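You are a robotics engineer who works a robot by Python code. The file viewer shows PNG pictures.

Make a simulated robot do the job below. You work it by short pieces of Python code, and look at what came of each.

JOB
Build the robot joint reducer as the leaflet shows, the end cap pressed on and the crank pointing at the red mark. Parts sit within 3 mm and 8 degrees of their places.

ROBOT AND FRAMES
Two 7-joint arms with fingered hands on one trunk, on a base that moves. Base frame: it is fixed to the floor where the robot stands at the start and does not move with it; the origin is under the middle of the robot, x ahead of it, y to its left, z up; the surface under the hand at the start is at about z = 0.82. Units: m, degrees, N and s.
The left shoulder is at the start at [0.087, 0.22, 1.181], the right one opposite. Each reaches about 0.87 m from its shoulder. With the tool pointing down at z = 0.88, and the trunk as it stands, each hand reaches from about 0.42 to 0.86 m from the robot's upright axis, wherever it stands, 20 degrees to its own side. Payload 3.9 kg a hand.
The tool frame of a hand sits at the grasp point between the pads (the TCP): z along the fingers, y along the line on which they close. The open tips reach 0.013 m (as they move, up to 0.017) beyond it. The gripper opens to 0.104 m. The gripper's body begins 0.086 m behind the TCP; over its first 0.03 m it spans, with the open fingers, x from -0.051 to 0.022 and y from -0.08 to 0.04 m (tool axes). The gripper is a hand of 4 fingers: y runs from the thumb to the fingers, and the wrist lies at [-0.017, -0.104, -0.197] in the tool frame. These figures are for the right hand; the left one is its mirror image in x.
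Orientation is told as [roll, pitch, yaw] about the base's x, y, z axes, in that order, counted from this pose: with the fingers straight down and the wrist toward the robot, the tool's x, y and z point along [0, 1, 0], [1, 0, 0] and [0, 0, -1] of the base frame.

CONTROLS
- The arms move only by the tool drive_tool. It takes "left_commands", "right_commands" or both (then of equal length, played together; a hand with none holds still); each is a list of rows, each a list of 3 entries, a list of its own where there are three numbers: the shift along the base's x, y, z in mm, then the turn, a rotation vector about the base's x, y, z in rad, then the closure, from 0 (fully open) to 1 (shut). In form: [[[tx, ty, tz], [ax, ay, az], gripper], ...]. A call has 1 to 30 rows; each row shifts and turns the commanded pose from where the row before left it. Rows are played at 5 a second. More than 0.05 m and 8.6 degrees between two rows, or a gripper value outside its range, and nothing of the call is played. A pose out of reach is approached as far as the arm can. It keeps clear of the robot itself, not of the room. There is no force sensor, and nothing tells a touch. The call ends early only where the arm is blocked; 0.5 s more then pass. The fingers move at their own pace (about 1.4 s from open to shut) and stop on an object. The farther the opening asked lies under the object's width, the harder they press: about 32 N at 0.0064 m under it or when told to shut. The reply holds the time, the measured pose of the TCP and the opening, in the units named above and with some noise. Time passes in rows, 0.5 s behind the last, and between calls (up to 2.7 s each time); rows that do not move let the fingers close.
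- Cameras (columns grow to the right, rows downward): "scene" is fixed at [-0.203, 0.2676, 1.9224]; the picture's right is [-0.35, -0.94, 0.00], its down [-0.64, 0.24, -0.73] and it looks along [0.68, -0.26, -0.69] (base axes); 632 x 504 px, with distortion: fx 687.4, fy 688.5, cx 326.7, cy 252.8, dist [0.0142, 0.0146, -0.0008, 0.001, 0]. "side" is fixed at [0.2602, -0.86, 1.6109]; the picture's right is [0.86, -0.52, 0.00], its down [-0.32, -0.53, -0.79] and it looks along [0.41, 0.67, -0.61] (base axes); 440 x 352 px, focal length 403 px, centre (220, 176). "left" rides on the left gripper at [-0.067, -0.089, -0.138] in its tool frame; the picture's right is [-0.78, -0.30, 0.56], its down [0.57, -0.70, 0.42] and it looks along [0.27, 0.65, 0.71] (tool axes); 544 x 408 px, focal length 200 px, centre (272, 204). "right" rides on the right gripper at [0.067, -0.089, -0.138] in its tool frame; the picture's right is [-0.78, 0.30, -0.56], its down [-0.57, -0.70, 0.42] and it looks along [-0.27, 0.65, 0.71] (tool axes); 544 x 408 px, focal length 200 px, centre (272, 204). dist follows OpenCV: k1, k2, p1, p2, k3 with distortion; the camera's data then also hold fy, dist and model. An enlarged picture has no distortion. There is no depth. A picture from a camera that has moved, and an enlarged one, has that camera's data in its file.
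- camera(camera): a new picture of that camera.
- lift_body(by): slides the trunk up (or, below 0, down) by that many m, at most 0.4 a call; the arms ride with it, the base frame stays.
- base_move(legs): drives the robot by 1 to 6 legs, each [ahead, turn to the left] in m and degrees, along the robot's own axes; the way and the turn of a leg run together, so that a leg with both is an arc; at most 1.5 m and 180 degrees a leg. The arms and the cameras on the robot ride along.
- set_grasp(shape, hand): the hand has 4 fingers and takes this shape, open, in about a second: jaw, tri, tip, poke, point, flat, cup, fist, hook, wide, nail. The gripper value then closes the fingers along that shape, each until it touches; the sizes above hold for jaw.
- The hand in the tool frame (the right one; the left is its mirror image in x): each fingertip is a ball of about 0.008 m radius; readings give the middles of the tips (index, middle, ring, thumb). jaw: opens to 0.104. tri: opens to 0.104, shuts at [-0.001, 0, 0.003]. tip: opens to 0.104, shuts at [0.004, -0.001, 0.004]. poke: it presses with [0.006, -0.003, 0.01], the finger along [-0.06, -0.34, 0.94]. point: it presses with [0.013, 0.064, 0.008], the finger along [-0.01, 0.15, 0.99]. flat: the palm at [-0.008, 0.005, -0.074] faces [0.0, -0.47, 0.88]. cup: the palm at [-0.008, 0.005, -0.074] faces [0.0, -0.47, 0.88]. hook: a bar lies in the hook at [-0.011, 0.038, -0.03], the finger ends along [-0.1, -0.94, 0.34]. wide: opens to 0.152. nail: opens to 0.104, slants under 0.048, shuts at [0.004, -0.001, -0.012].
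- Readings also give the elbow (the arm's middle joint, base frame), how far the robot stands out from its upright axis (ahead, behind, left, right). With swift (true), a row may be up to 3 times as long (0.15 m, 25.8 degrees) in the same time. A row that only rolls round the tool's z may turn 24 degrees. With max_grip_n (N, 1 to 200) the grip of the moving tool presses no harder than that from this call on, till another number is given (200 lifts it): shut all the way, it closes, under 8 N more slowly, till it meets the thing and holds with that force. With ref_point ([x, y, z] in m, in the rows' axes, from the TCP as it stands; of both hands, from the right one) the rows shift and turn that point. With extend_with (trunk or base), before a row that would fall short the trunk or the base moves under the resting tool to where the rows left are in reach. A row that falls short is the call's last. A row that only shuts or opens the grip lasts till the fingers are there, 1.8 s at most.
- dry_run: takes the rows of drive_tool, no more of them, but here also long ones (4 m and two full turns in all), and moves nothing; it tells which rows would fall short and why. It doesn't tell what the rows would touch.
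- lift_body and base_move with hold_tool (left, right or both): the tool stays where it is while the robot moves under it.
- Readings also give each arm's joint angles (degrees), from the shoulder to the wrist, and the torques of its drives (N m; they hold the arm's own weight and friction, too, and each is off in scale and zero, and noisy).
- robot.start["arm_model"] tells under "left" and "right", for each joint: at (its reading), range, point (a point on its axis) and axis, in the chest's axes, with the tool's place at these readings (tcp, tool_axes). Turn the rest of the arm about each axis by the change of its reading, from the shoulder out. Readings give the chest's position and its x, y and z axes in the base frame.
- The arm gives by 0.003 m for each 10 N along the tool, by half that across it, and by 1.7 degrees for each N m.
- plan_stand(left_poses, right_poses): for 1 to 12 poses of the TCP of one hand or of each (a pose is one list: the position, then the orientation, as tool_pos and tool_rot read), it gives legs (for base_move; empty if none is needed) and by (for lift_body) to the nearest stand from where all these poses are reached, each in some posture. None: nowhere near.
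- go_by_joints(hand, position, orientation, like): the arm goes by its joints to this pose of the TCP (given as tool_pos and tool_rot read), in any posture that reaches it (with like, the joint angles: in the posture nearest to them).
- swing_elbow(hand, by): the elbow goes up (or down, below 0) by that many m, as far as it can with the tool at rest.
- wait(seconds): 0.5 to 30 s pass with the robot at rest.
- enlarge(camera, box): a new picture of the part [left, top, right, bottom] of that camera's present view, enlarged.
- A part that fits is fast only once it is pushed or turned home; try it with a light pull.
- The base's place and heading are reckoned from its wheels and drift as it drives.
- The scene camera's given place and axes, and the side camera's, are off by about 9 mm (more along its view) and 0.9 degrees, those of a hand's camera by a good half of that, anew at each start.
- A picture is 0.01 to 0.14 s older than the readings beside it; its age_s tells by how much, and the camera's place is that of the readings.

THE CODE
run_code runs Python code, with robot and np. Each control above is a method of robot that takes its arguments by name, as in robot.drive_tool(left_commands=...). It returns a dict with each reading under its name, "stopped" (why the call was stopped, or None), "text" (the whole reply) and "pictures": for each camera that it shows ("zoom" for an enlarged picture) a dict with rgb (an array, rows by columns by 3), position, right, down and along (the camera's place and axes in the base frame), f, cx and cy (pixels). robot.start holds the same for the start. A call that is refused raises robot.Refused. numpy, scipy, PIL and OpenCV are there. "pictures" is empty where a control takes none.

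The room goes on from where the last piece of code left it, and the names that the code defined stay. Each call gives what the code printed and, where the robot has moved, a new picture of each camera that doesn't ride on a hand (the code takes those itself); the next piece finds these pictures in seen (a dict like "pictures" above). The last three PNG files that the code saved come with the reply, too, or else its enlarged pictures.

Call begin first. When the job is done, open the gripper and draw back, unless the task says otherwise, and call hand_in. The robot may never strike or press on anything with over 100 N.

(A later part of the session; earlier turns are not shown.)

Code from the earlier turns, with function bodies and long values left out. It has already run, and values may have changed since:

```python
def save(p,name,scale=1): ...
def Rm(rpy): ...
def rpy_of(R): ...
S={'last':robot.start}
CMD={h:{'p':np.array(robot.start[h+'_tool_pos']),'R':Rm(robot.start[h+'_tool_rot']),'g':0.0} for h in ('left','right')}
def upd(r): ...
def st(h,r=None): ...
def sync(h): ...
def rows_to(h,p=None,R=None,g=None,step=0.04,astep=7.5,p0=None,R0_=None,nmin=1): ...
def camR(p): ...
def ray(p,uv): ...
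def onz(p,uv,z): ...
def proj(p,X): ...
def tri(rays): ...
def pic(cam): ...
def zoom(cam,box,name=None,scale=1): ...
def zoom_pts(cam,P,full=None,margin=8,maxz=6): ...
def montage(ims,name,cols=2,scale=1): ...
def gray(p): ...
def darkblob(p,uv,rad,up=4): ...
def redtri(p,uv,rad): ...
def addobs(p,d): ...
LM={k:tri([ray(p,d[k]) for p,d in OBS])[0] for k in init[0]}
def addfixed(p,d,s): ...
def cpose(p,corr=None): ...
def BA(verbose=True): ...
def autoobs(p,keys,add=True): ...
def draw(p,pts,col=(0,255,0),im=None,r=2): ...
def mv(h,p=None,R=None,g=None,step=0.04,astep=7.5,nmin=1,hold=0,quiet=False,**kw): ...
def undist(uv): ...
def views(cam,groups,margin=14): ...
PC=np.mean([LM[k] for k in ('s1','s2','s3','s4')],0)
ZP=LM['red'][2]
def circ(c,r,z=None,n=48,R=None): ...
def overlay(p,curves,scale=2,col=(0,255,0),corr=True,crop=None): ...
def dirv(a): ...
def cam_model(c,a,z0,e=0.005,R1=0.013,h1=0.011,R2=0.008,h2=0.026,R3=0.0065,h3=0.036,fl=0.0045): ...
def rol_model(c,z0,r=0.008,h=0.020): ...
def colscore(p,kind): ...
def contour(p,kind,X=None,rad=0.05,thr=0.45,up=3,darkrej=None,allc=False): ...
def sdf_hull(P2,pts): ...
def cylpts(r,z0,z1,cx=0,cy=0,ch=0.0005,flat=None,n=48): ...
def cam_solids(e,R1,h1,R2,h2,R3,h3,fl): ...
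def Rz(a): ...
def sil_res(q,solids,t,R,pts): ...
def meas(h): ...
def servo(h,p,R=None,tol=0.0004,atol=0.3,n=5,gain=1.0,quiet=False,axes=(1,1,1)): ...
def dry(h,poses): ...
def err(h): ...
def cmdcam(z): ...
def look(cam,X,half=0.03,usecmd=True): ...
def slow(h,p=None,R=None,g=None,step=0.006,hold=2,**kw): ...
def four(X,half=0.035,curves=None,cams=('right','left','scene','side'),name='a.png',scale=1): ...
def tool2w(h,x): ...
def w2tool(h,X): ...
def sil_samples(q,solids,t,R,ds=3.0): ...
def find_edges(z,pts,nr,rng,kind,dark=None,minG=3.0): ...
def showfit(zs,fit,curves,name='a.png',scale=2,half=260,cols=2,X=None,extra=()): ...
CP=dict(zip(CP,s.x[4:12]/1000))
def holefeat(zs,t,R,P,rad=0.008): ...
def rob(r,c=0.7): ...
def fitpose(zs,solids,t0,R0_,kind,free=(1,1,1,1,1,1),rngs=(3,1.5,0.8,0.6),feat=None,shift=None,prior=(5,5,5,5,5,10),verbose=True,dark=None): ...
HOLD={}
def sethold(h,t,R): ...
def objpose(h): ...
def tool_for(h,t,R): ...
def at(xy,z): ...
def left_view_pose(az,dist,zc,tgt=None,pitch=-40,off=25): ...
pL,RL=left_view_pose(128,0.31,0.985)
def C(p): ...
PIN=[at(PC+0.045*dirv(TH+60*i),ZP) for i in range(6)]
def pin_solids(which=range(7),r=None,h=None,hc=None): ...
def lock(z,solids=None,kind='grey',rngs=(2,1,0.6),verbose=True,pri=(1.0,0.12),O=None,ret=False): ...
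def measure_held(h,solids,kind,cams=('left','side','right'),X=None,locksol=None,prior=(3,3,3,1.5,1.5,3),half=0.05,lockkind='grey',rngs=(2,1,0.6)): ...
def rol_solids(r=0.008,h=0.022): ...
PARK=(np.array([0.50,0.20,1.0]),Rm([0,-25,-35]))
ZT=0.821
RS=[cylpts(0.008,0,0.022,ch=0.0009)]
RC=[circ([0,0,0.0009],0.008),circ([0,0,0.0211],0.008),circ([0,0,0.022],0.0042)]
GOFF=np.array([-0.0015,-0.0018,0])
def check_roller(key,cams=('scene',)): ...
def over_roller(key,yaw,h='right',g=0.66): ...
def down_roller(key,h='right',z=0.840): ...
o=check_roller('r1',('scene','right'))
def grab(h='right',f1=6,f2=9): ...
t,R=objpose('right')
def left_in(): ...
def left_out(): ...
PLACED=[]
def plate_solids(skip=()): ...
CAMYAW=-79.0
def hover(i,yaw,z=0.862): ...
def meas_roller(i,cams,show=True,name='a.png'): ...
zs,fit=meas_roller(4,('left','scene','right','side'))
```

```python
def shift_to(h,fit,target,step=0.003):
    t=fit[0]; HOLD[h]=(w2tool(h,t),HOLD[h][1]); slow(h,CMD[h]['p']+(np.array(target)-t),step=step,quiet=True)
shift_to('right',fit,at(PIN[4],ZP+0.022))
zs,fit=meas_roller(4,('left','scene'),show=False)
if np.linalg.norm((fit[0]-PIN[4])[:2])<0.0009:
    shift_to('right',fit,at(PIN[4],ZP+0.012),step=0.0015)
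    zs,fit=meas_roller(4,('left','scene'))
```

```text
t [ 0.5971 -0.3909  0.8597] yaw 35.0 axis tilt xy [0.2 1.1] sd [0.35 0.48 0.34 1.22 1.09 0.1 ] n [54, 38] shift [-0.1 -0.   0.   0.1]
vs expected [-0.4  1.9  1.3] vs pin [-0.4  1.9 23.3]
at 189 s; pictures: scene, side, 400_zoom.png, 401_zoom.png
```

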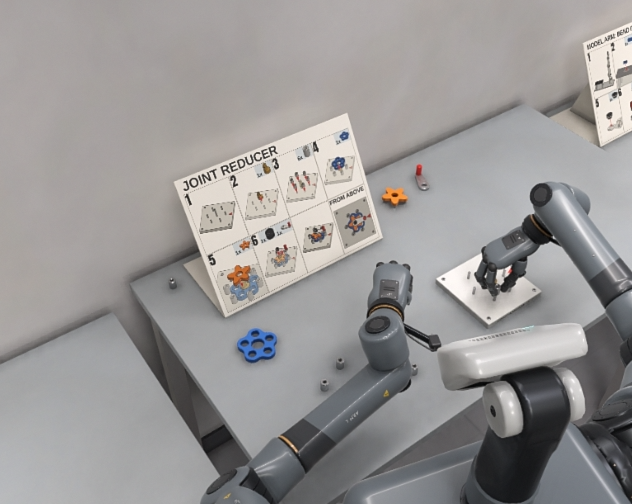

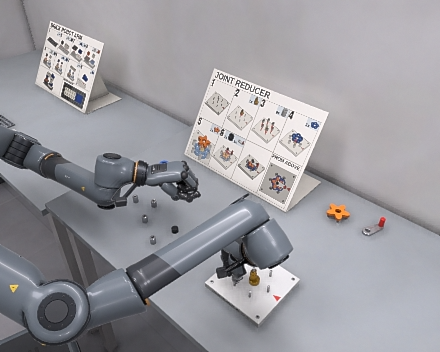

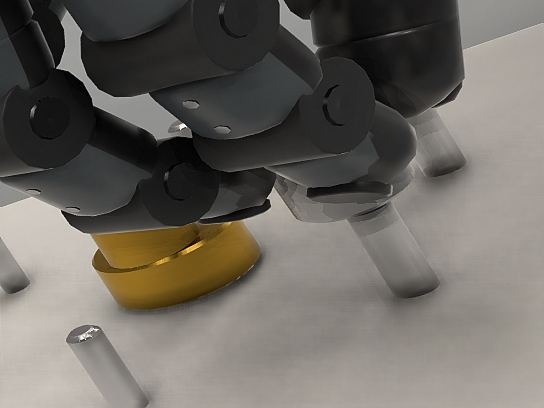

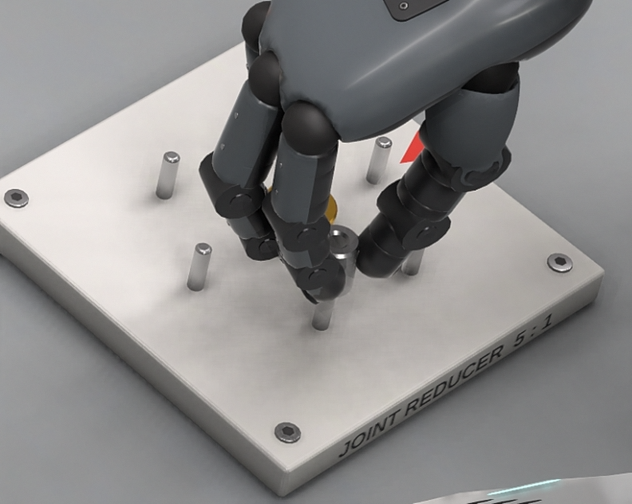

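```python
t,R=objpose('right')
zr=look('right',t+[0,0,-0.005],0.06); zl=look('left',at(PIN[4],0.858),0.03); zsn=look('scene',at(PIN[4],0.858),0.03); zsd=look('side',at(PIN[4],0.858),0.03)
cur=[c+t for c in RC]+[circ(p,0.003,ZP+0.019) for p in PIN]+[circ(p,0.003,ZP) for p in PIN]+cam_model(PC,CAMYAW,ZP,**CP)
montage([overlay(z,cur,1.5) for z in (zr,zl,zsn,zsd)],'a.png')
print(S['last']['right_tool_pos'],CMD['right']['p'],S['last']['right_tool_rot'])
```

```text
[0.5952, -0.3905, 0.8777] [ 0.59462084 -0.39101406  0.8776994 ] [0.1, 0.1, 79.7]
at 189 s; pictures: a.png
```

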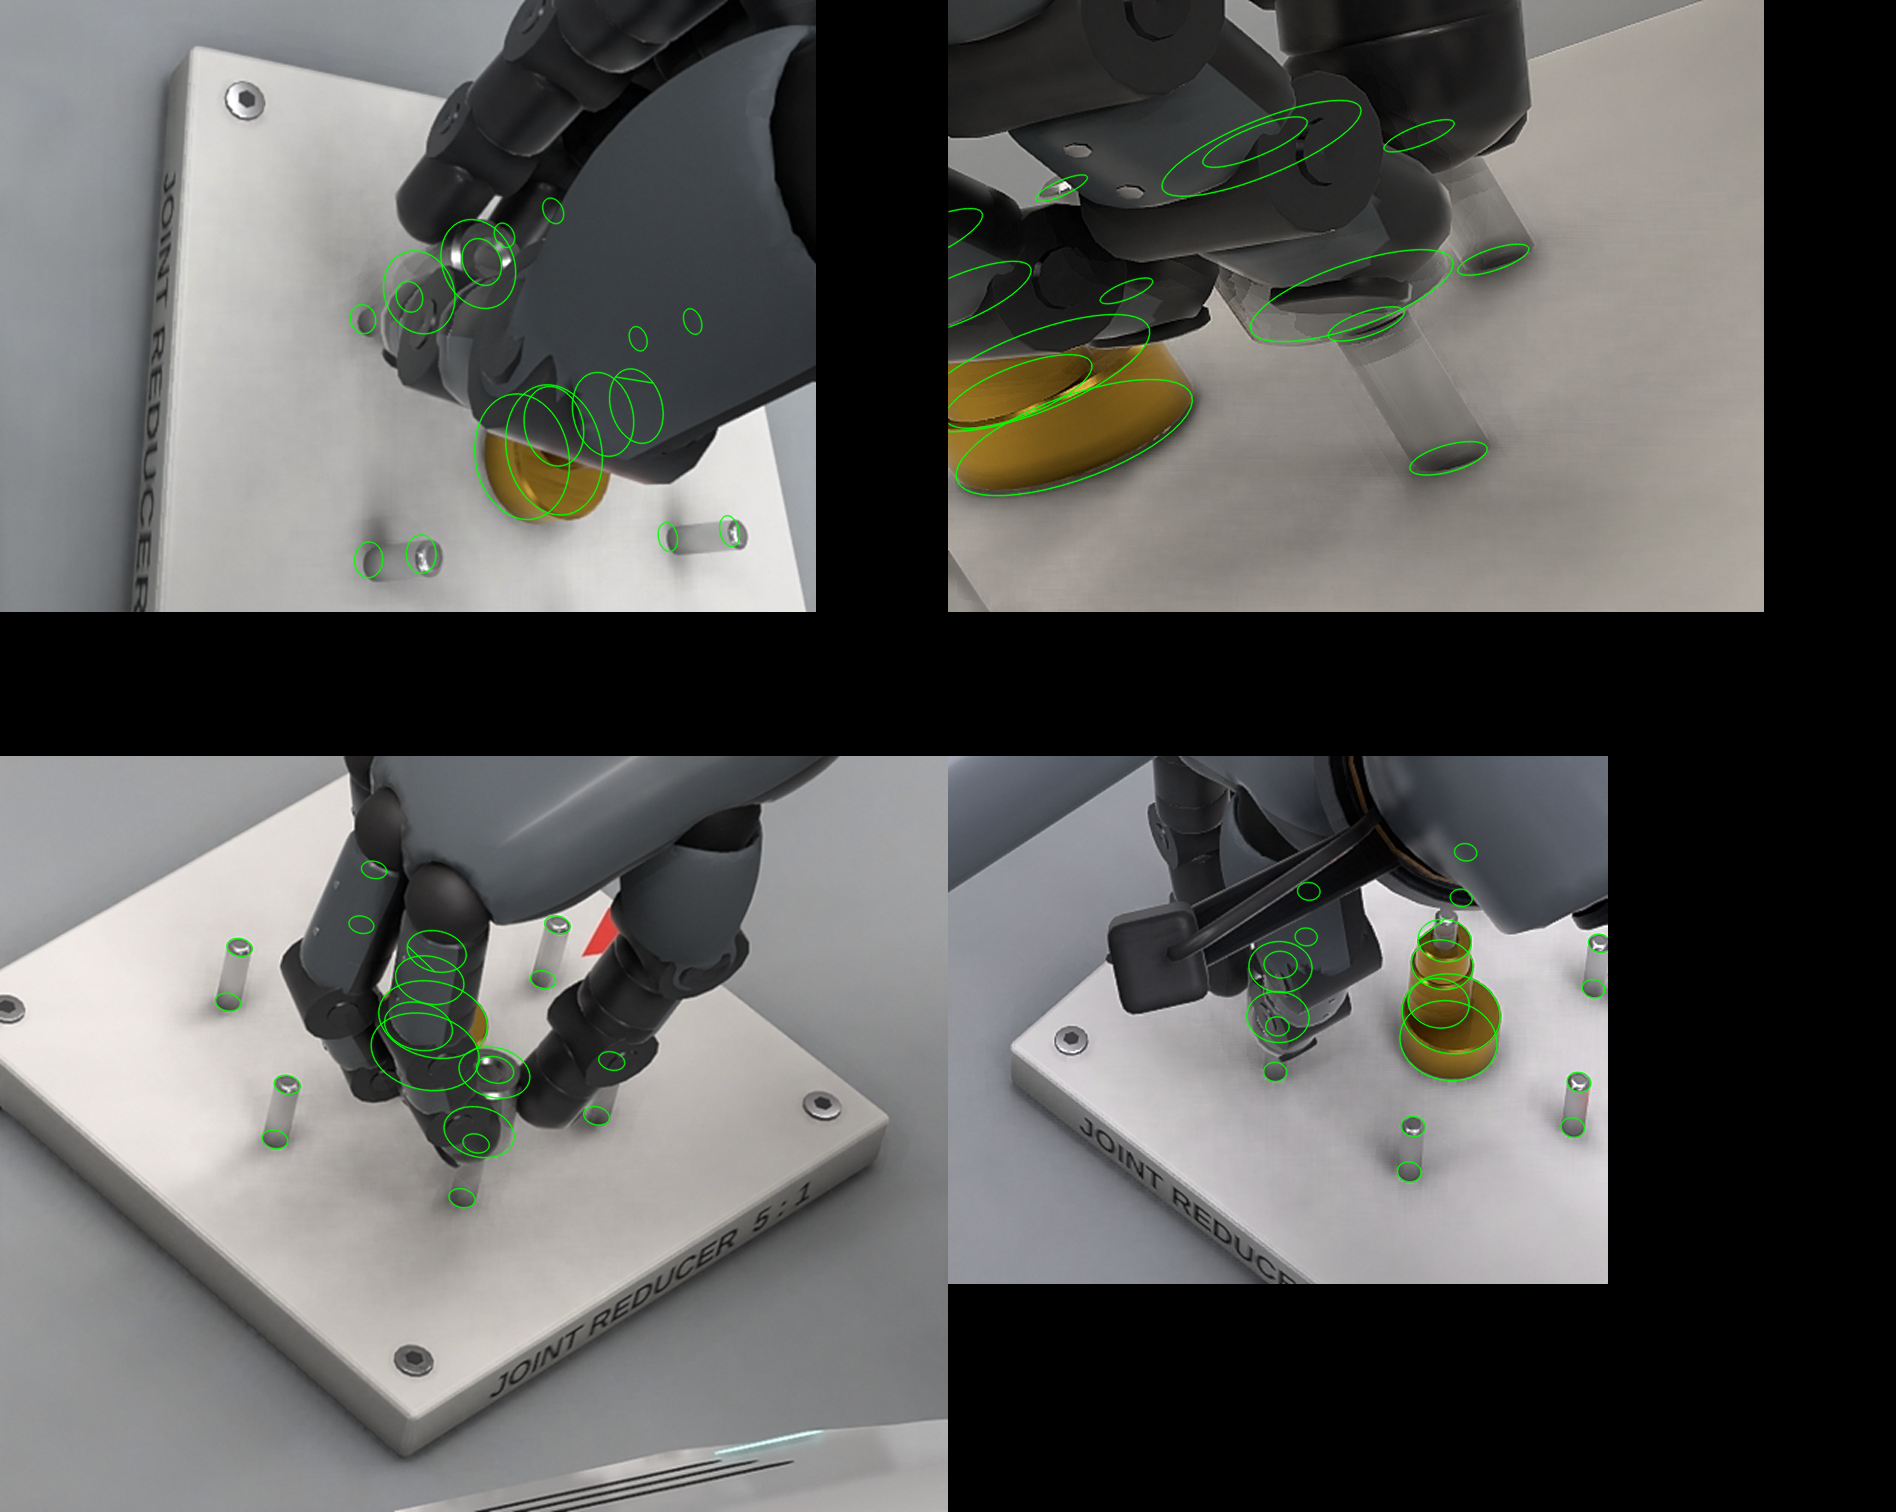

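```python
def over_views(i,cams=('right','left','scene'),name='a.png',half=220):
    t,R=objpose('right'); ims=[]
    for c in cams:
        z=look(c,at(PIN[i],0.853) if c!='right' else t,0.03 if c!='right' else 0.06)
        z=lock(z,plate_solids(),verbose=False,rngs=(2.5,1.2,0.6))
        ims.append(overlay(z,[c_@R.T+t for c_ in RC]+[(circ(PIN[i],0.003,ZP),(255,255,0))],2 if c=='left' else 3,crop=(t+[0,0,0.006],half)))
    montage(ims,name,len(cams))
slow('right',CMD['right']['p']+[0,0,-0.009],step=0.0015)
over_views(4)
```

```text
right pos [0.5949, -0.3913, 0.868] rot [0.1, 0.2, 79.7] w 0.0085 stop None t 190.6 err mm [ 0.3 -0.3 -0.7]
at 191 s; pictures: scene, side, a.png
```

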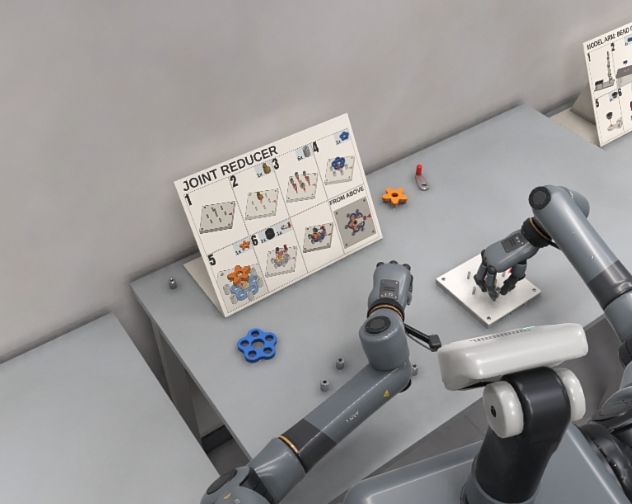

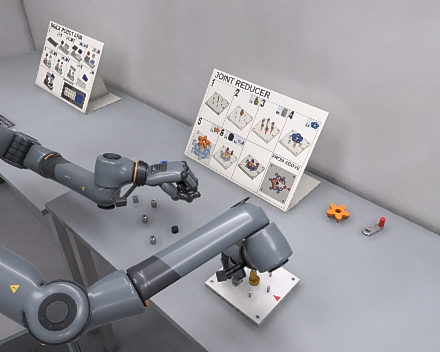

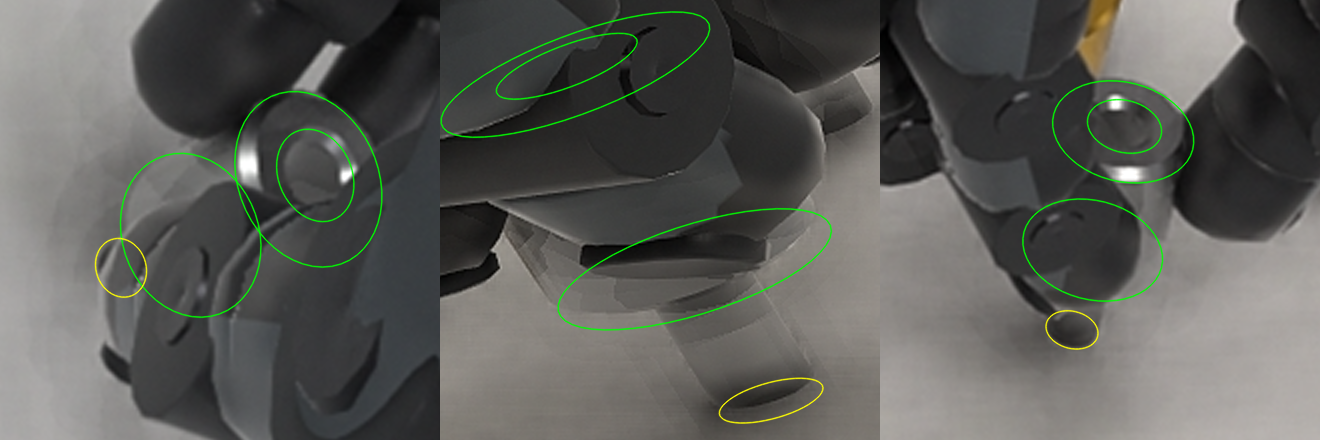

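```python
def finish_roller(i):
    t,R=objpose('right'); slow('right',CMD['right']['p']+[0,0,ZP+0.0005-t[2]],step=0.002,quiet=True)
    mv('right',g=0.77,quiet=True); mv('right',nmin=2,quiet=True)
    slow('right',CMD['right']['p']+[0,0,0.025],step=0.005,hold=0,quiet=True); slow('right',at(CMD['right']['p'],0.93),step=0.02,quiet=True)
    PLACED.append(i)
def plate_view(cams=('left','scene'),name='b.png'):
    cur=[c+PIN[i] for i in PLACED for c in RC]; ims=[]
    for c in cams:
        z=lock(look(c,at(PC,0.85),0.06),plate_solids(),verbose=False); ims.append(overlay(z,cur,1.3))
    montage(ims,name,len(cams))
finish_roller(4); plate_view()
```

```text
at 197 s; pictures: scene, side, b.png
```

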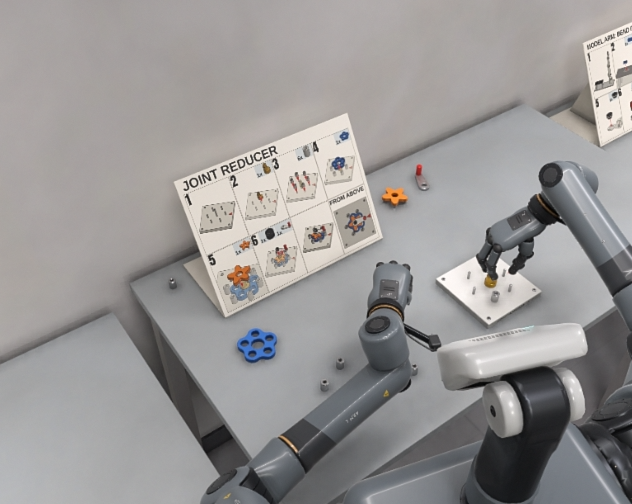

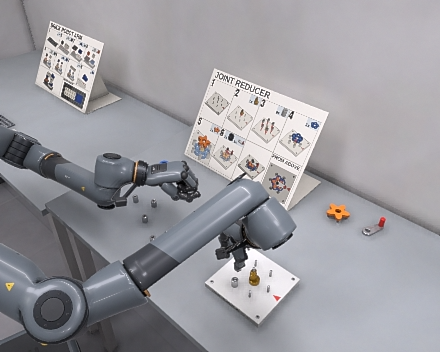

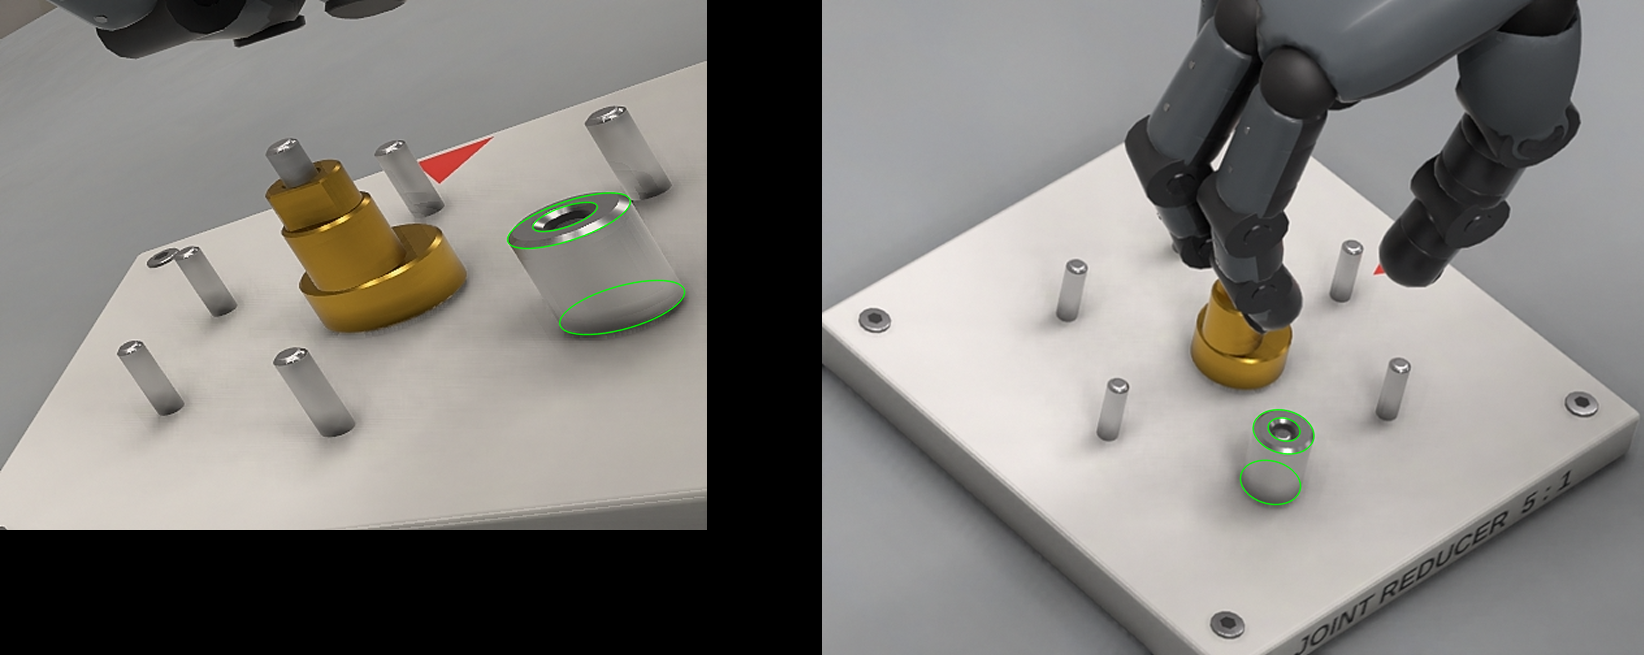

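```python
INH=np.array([-0.0030,-0.0007,0.0192])
def fetch(key,yaw=45):
    left_out(); over_roller(key,yaw); o=check_roller(key,('scene','right'))
    ok=[x for x in o if x is not None and np.linalg.norm(x)<2.5]
    if not ok: raise RuntimeError('roller not where expected')
    down_roller(key); o=check_roller(key,('right',)); grab()
    w=S['last']['right_gripper_width']
    if not 0.005<w<0.013: raise RuntimeError('grip width %s'%w)
    HOLD['right']=(INH.copy(),CMD['right']['R'].T)
    slow('right',CMD['right']['p']+[0,0,0.02],step=0.005,hold=0,quiet=True); slow('right',at(CMD['right']['p'],0.925),step=0.02,quiet=True)
print(HOLD['right'][0])
fetch('r4'); hover(5,-50,0.860)
zs,fit=meas_roller(5,('left','side'),name='b.png'); over_views(5,('right','left','side'))
```

```text
[-0.00316078 -0.00125863  0.01928051]
check r4 [array([-0.1,  0.1, -0. ]), array([ 0.2, -0.8,  0. ])]
right pos [0.4942, -0.1578, 0.8394] rot [0.1, 0.2, 44.8] w 0.0334 stop None t 205.3 err mm [-1.2  0.1 -0.6]
check r4 [array([ 1.5, -3.5,  0. ])]
grip [[0.0071, 0.0087, 0.0038], [-0.0102, 0.0115, 0.004], [-0.0306, -0.0059, -0.062], [-0.0013, -0.0144, 0.0031]] 0.007
right pos [0.6128, -0.4354, 0.8772] rot [0.2, 0.0, -50.1] w 0.0057 stop None t 220.4 err mm [ 0.1 -0.7 -2. ]
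t [ 0.6097 -0.4373  0.8596] yaw -95.0 axis tilt xy [-0.3 -0.4] sd [0.14 0.21 0.16 1.17 0.84 0.1 ] n [71, 24] shift [ 0.  0.  0. -0.]
vs expected [-0.3 -1.3 -0.4] vs pin [-0.3 -1.3 23.2]
at 220 s; pictures: scene, side, b.png, a.png
```

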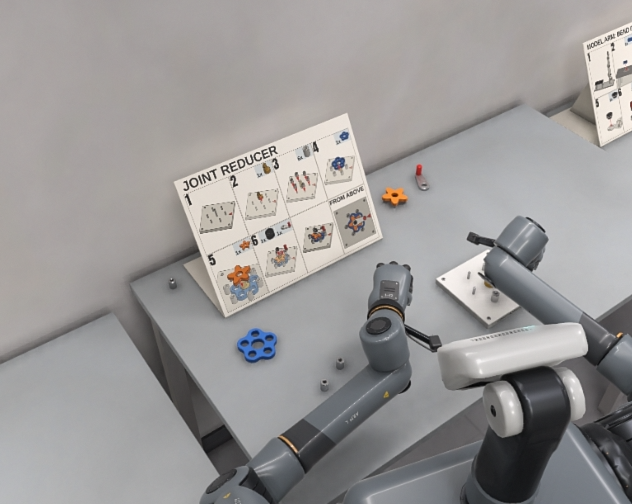

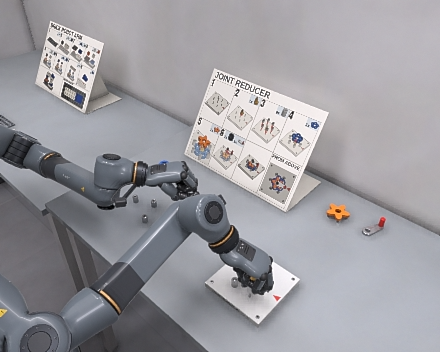

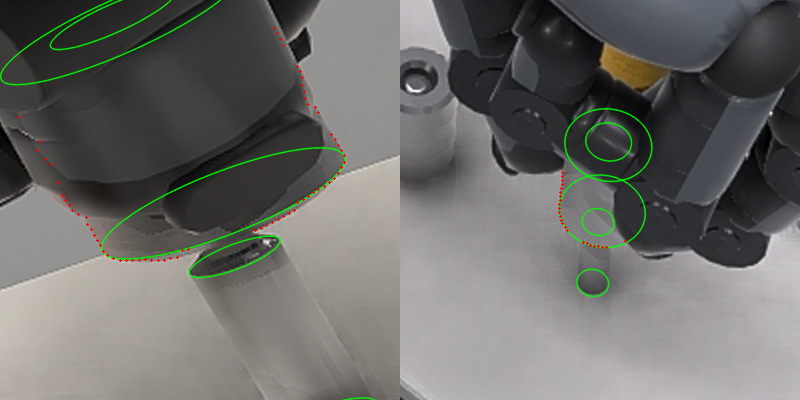

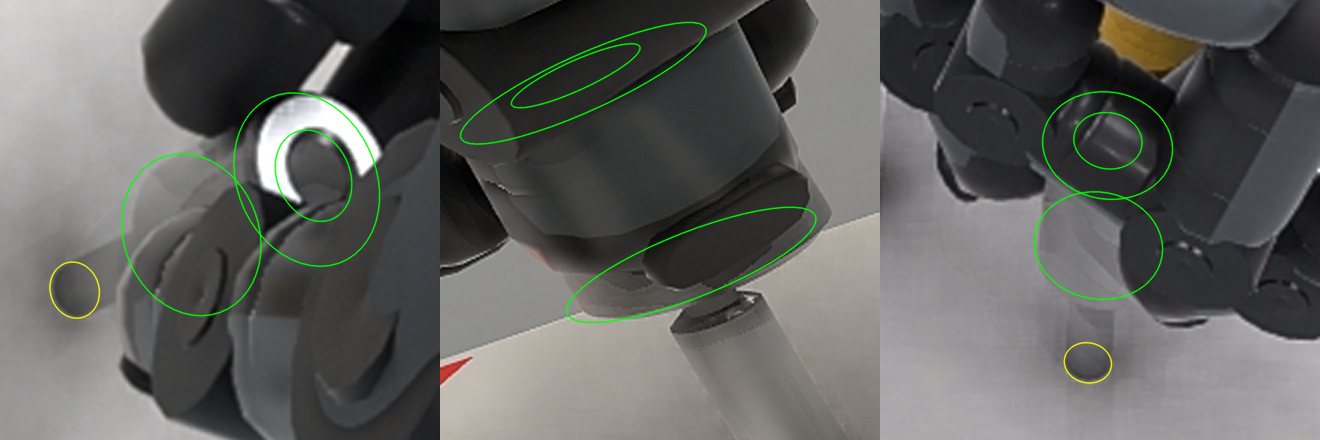

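```python
shift_to('right',fit,at(PIN[5],ZP+0.022))
zs,fit=meas_roller(5,('left','side'),show=False)
if np.linalg.norm((fit[0]-PIN[5])[:2])<0.001:
    shift_to('right',fit,at(PIN[5],ZP+0.013),step=0.0015)
    zs,fit=meas_roller(5,('left','side'),show=False)
over_views(5,('right','left','side'))
```

```text
t [ 0.6098 -0.4355  0.8581] yaw -95.0 axis tilt xy [ 0.6 -0.2] sd [0.14 0.2  0.17 1.18 0.87 0.1 ] n [67, 21] shift [-0. -0. -0.  0.]
vs expected [-0.2  0.6 -0.3] vs pin [-0.2  0.6 21.7]
t [ 0.61   -0.4363  0.8495] yaw -95.0 axis tilt xy [-0.2 -0.2] sd [0.19 0.26 0.18 1.27 1.01 0.1 ] n [73, 16] shift [-0. -0. -0.  0.]
vs expected [ 0.  -0.3  0.1] vs pin [ 0.  -0.3 13.1]
at 223 s; pictures: scene, side, a.png
```

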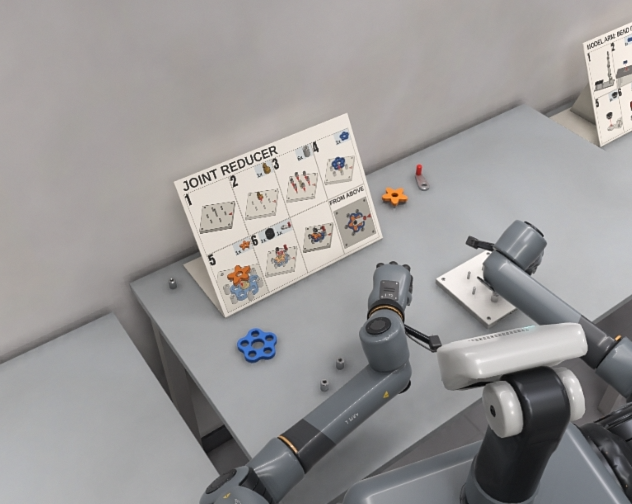

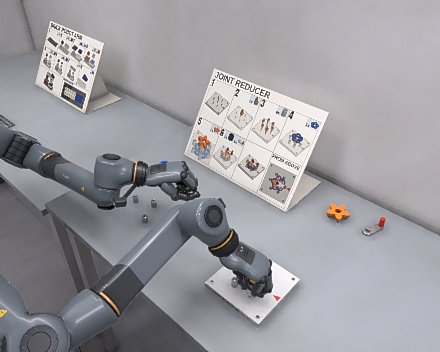

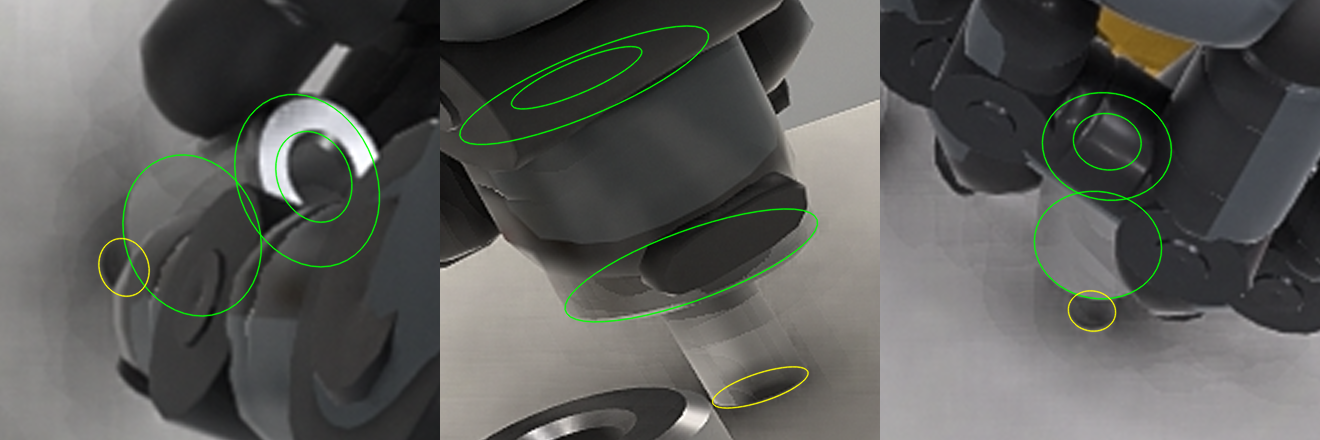

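```python
finish_roller(5); plate_view(('left','side'),'c.png')
fetch('r2'); hover(0,-30,0.860)
zs,fit=meas_roller(0,('left','side'),name='b.png'); over_views(0,('right','left','side'))
```

```text
check r2 [array([-0. ,  0.1,  0. ]), array([ 0.3, -0.9,  0. ])]
right pos [0.5558, -0.0273, 0.8397] rot [-0.2, 0.3, 44.9] w 0.0305 stop None t 239.3 err mm [-0.2  0.9 -0.3]
check r2 [array([ 0.4, -0.3,  0. ])]
grip [[0.0079, 0.0098, 0.0045], [-0.0105, 0.012, 0.0038], [-0.0296, -0.0059, -0.061], [-0.0011, -0.0131, 0.0031]] 0.007
right pos [0.6554, -0.4451, 0.8778] rot [0.0, 0.3, -29.8] w 0.0077 stop None t 253.8 err mm [-0.4 -0.5 -1.4]
t [ 0.6532 -0.4488  0.859 ] yaw -75.0 axis tilt xy [0.  0.3] sd [0.17 0.19 0.17 1.28 1.19 0.1 ] n [44, 29] shift [ 0.  0.  0. -0.]
vs expected [-0.4 -1.9 -1. ] vs pin [-0.4 -1.9 22.6]
at 254 s; pictures: scene, side, c.png, b.png, a.png
```

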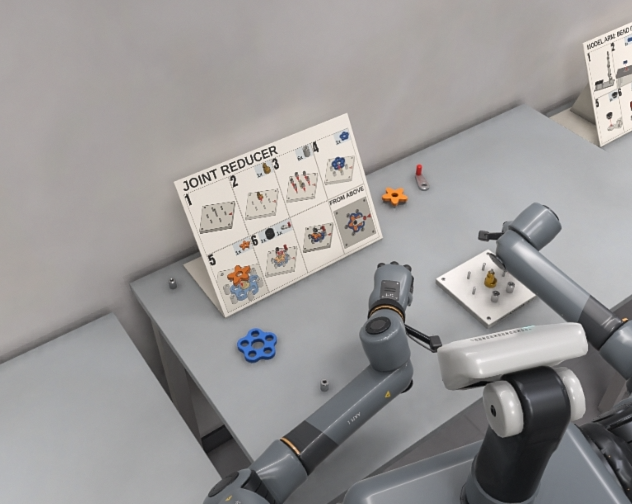

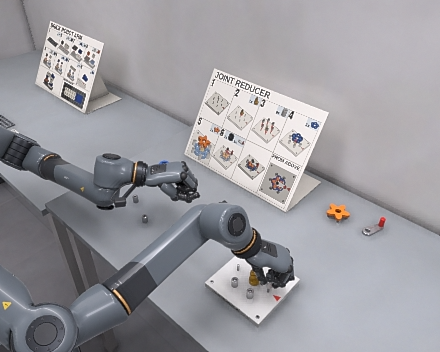

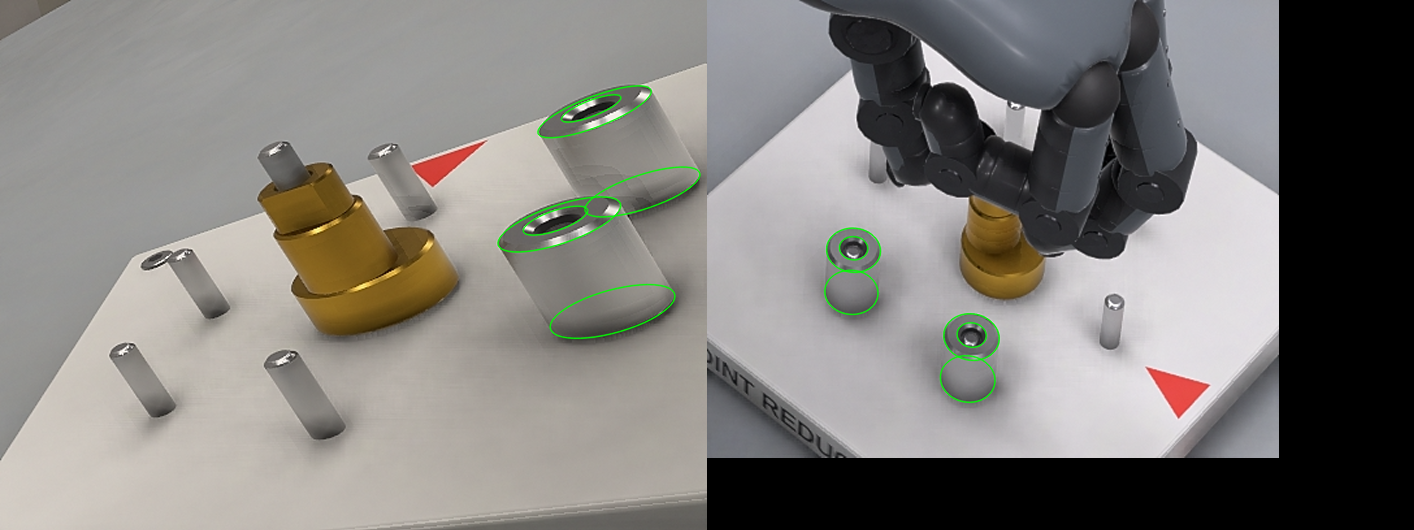

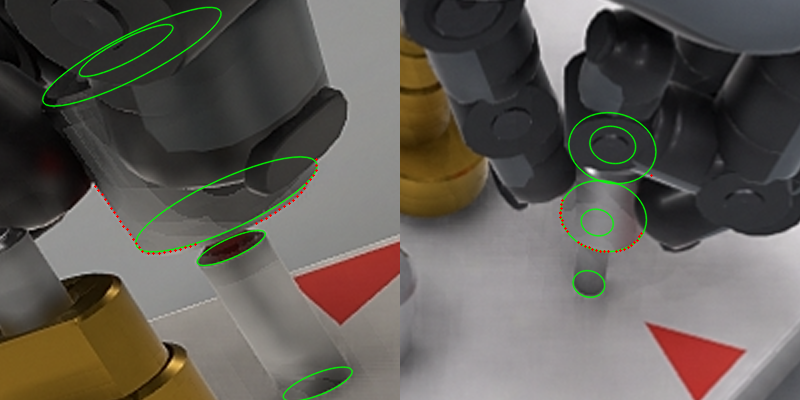

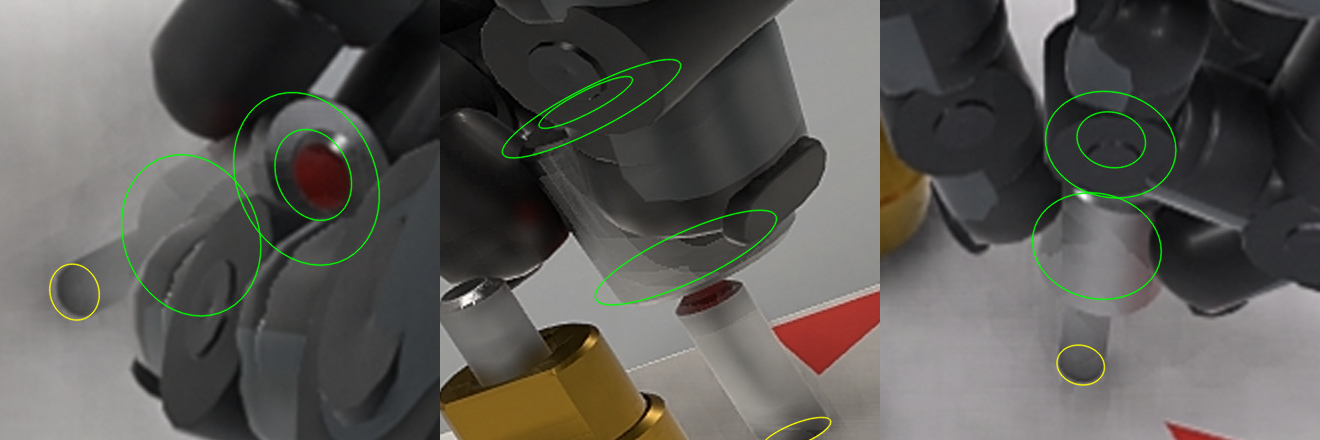

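```python
def insert(i,fit,cams,tol=0.0009):
    for k in range(3):
        shift_to('right',fit,at(PIN[i],ZP+0.0225))
        zs,fit=meas_roller(i,cams,show=False)
        if np.linalg.norm((fit[0]-PIN[i])[:2])<tol: break
    else: print('not centred'); return False
    shift_to('right',fit,at(PIN[i],ZP+0.013),step=0.0015)
    zs,fit=meas_roller(i,cams,show=False)
    return fit[0][2]-ZP<0.015
ok=insert(0,fit,('left','side')); print(ok)
over_views(0,('right','left','side'))
```

```text
t [ 0.6545 -0.4468  0.8602] yaw -75.0 axis tilt xy [0.1 0.3] sd [0.16 0.19 0.16 1.26 1.2  0.1 ] n [52, 30] shift [ 0.  0.  0. -0.]
vs expected [0.9 0.1 1.2] vs pin [ 0.9  0.1 23.7]
t [ 0.6546 -0.4461  0.8475] yaw -75.0 axis tilt xy [-0.1  0.1] sd [0.19 0.21 0.2  1.29 1.26 0.1 ] n [34, 24] shift [-0.  0. -0.  0.]
vs expected [ 0.9  0.8 -1.9] vs pin [ 0.9  0.8 11.1]
True
at 257 s; pictures: scene, side, a.png
```

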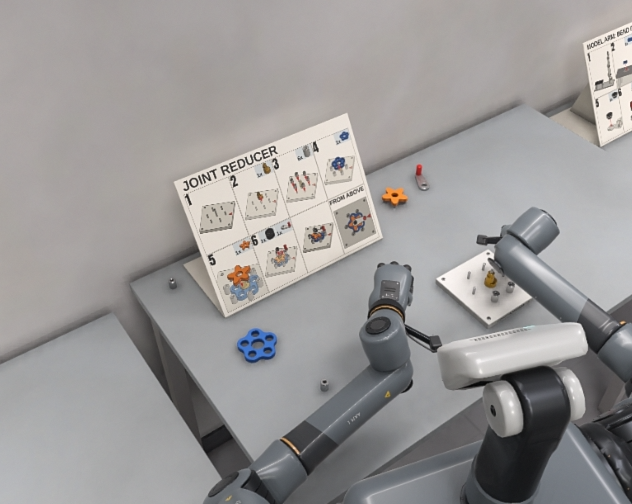

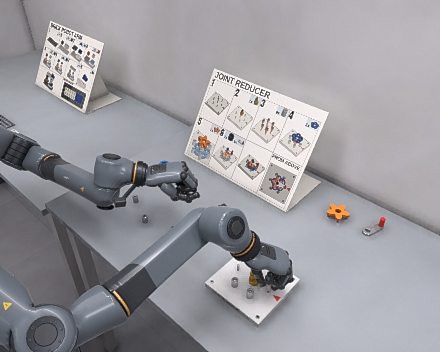

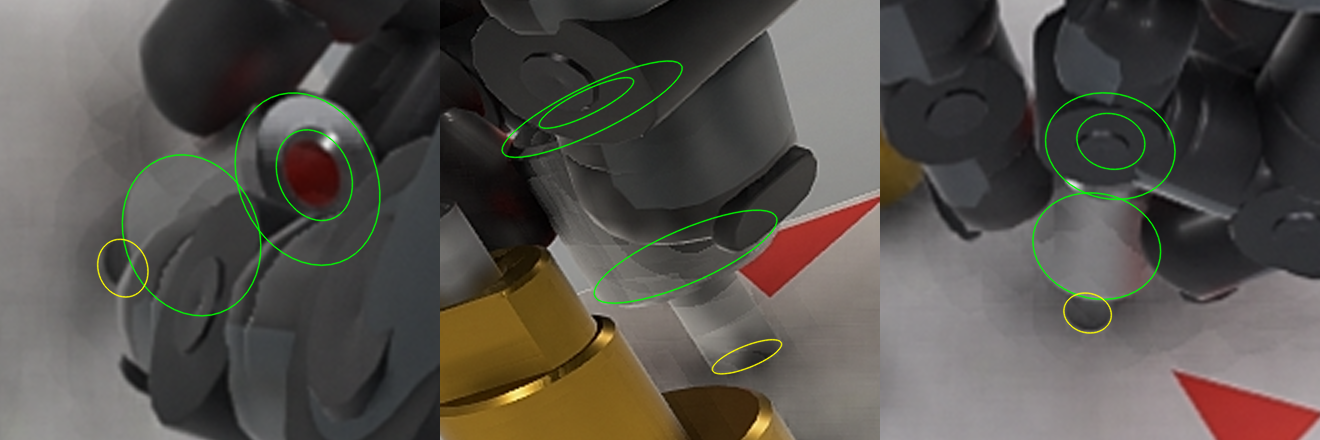

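```python
HOLD['right'][0][2]+=0.0015
finish_roller(0); plate_view(('left','side'),'c.png')
fetch('r3'); hover(1,0,0.861)
zs,fit=meas_roller(1,('left','side'),name='b.png'); over_views(1,('right','left','side','scene'),half=200)
```

```text
check r3 [array([0. , 0.1, 0. ]), array([1.6, 0.7, 0. ])]
right pos [0.5063, -0.0729, 0.8396] rot [-0.3, 0.3, 44.8] w 0.0355 stop None t 273.6 err mm [-2.1  1.  -0.4]
check r3 [array([1.2, 0.1, 0. ])]
grip [[0.0086, 0.0103, 0.0044], [-0.011, 0.0095, 0.0038], [-0.03, -0.006, -0.0611], [-0.0001, -0.0151, 0.003]] 0.0065
right pos [0.6842, -0.4123, 0.8798] rot [-0.1, 0.4, 0.2] w 0.0062 stop None t 288.2 err mm [-1.4 -0.8 -0.4]
t [ 0.6842 -0.4135  0.8615] yaw -45.0 axis tilt xy [ 0.4 -0. ] sd [0.18 0.18 0.17 1.2  1.21 0.1 ] n [50, 29] shift [-0. -0. -0.  0.]
vs expected [-0.7  1.   0.5] vs pin [-0.7  1.  25.1]
at 288 s; pictures: scene, side, c.png, b.png, a.png
```

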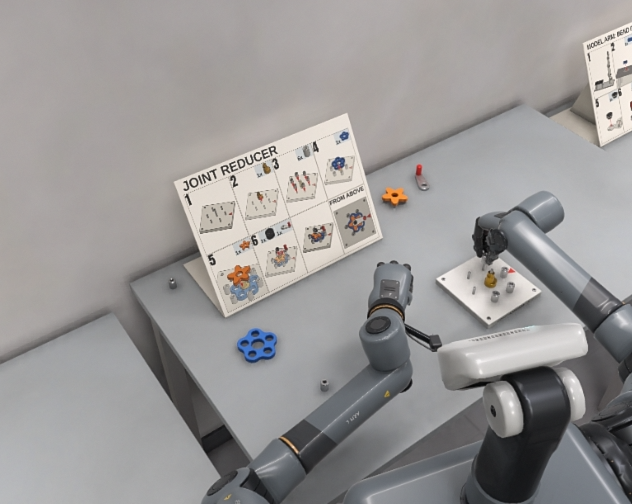

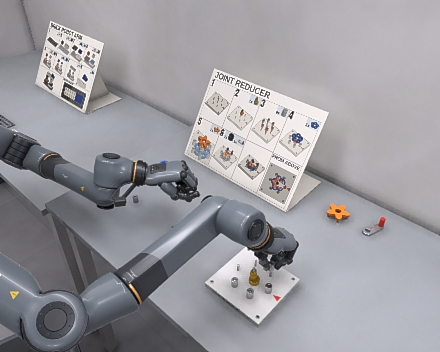

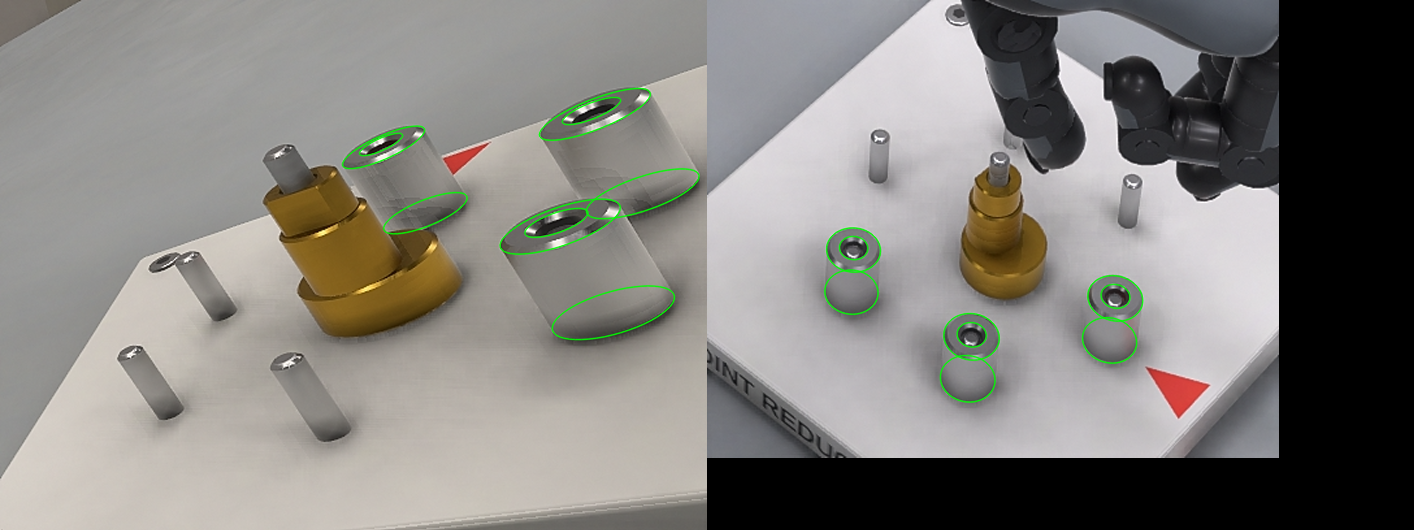

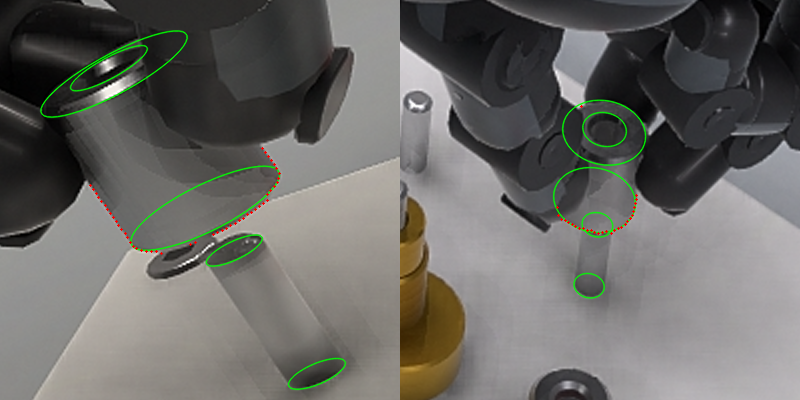

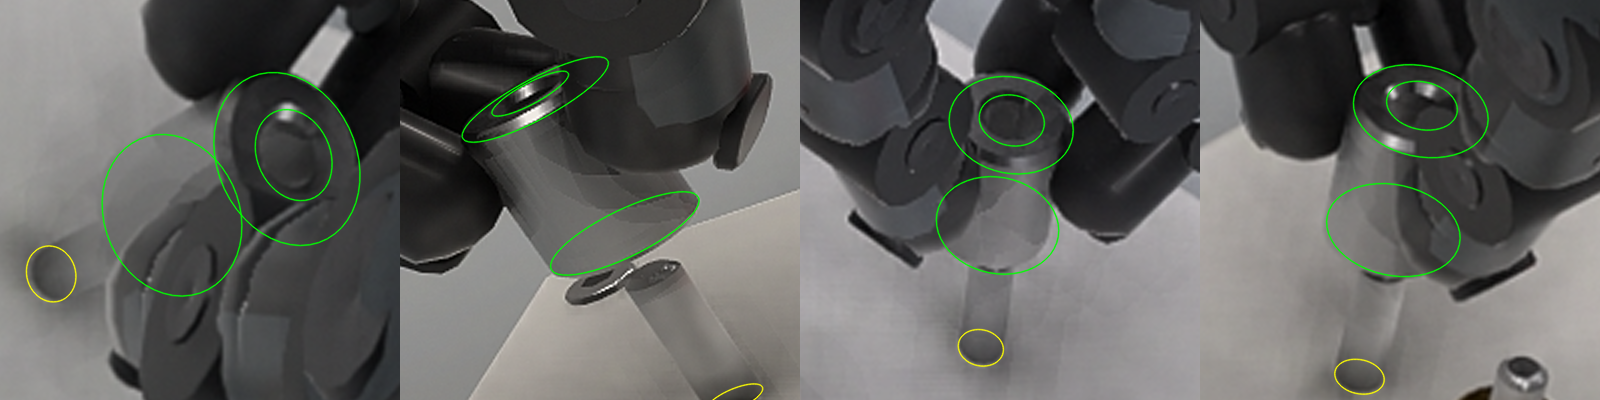

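```python
ok=insert(1,fit,('left','side','scene')); print(ok)
over_views(1,('right','left','side','scene'),name='c.png',half=170)
if ok:
    finish_roller(1)
    fetch('r5',50); hover(2,20,0.861)
    zs,fit=meas_roller(2,('left','side','scene'),name='b.png'); plate_view(('left','scene'),'a.png')
```

```text
t [ 0.6854 -0.4144  0.8582] yaw -45.0 axis tilt xy [ 0.8 -0.5] sd [0.21 0.2  0.21 1.23 1.27 0.1 ] n [46, 25, 13] shift [-0. -0. -0.  0.  0. -0.]
vs expected [ 0.6  0.  -0.7] vs pin [ 0.6  0.  21.8]
t [ 0.6847 -0.4145  0.8494] yaw -45.0 axis tilt xy [ 0.6 -0.7] sd [0.27 0.21 0.18 1.18 1.15 0.1 ] n [23, 24, 26] shift [-0. -0.  0.  0.  0.  0.]
vs expected [-0.2 -0.  -0.1] vs pin [-0.2 -0.  12.9]
True
check r5 [array([0.1, 0.1, 0. ]), array([0.6, 0.1, 0. ])]
right pos [0.5168, 0.0169, 0.8397] rot [0.1, 0.2, 49.7] w 0.0333 stop None t 307.0 err mm [-1.3 -0.3 -0.3]
check r5 [array([ 1.3, -0.2,  0. ])]
grip [[0.0074, 0.0114, 0.0036], [-0.0113, 0.0121, 0.004], [-0.0299, -0.0047, -0.0645], [-0.0004, -0.0119, 0.0028]] 0.0066
right pos [0.6704, -0.3691, 0.88] rot [-0.1, 0.1, 20.0] w 0.0074 stop None t 321.5 err mm [-1.6 -0.9 -0.2]
t [ 0.6718 -0.3723  0.8614] yaw -30.0 axis tilt xy [ 0.7 -0. ] sd [0.18 0.16 0.13 1.03 1.02 0.1 ] n [66, 28, 26] shift [ 0.  0. -0. -0.  0. -0.]
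vs expected [-0.7 -1.1  0.4] vs pin [-0.7 -1.1 25. ]
at 322 s; pictures: scene, side, c.png, b.png, a.png
```

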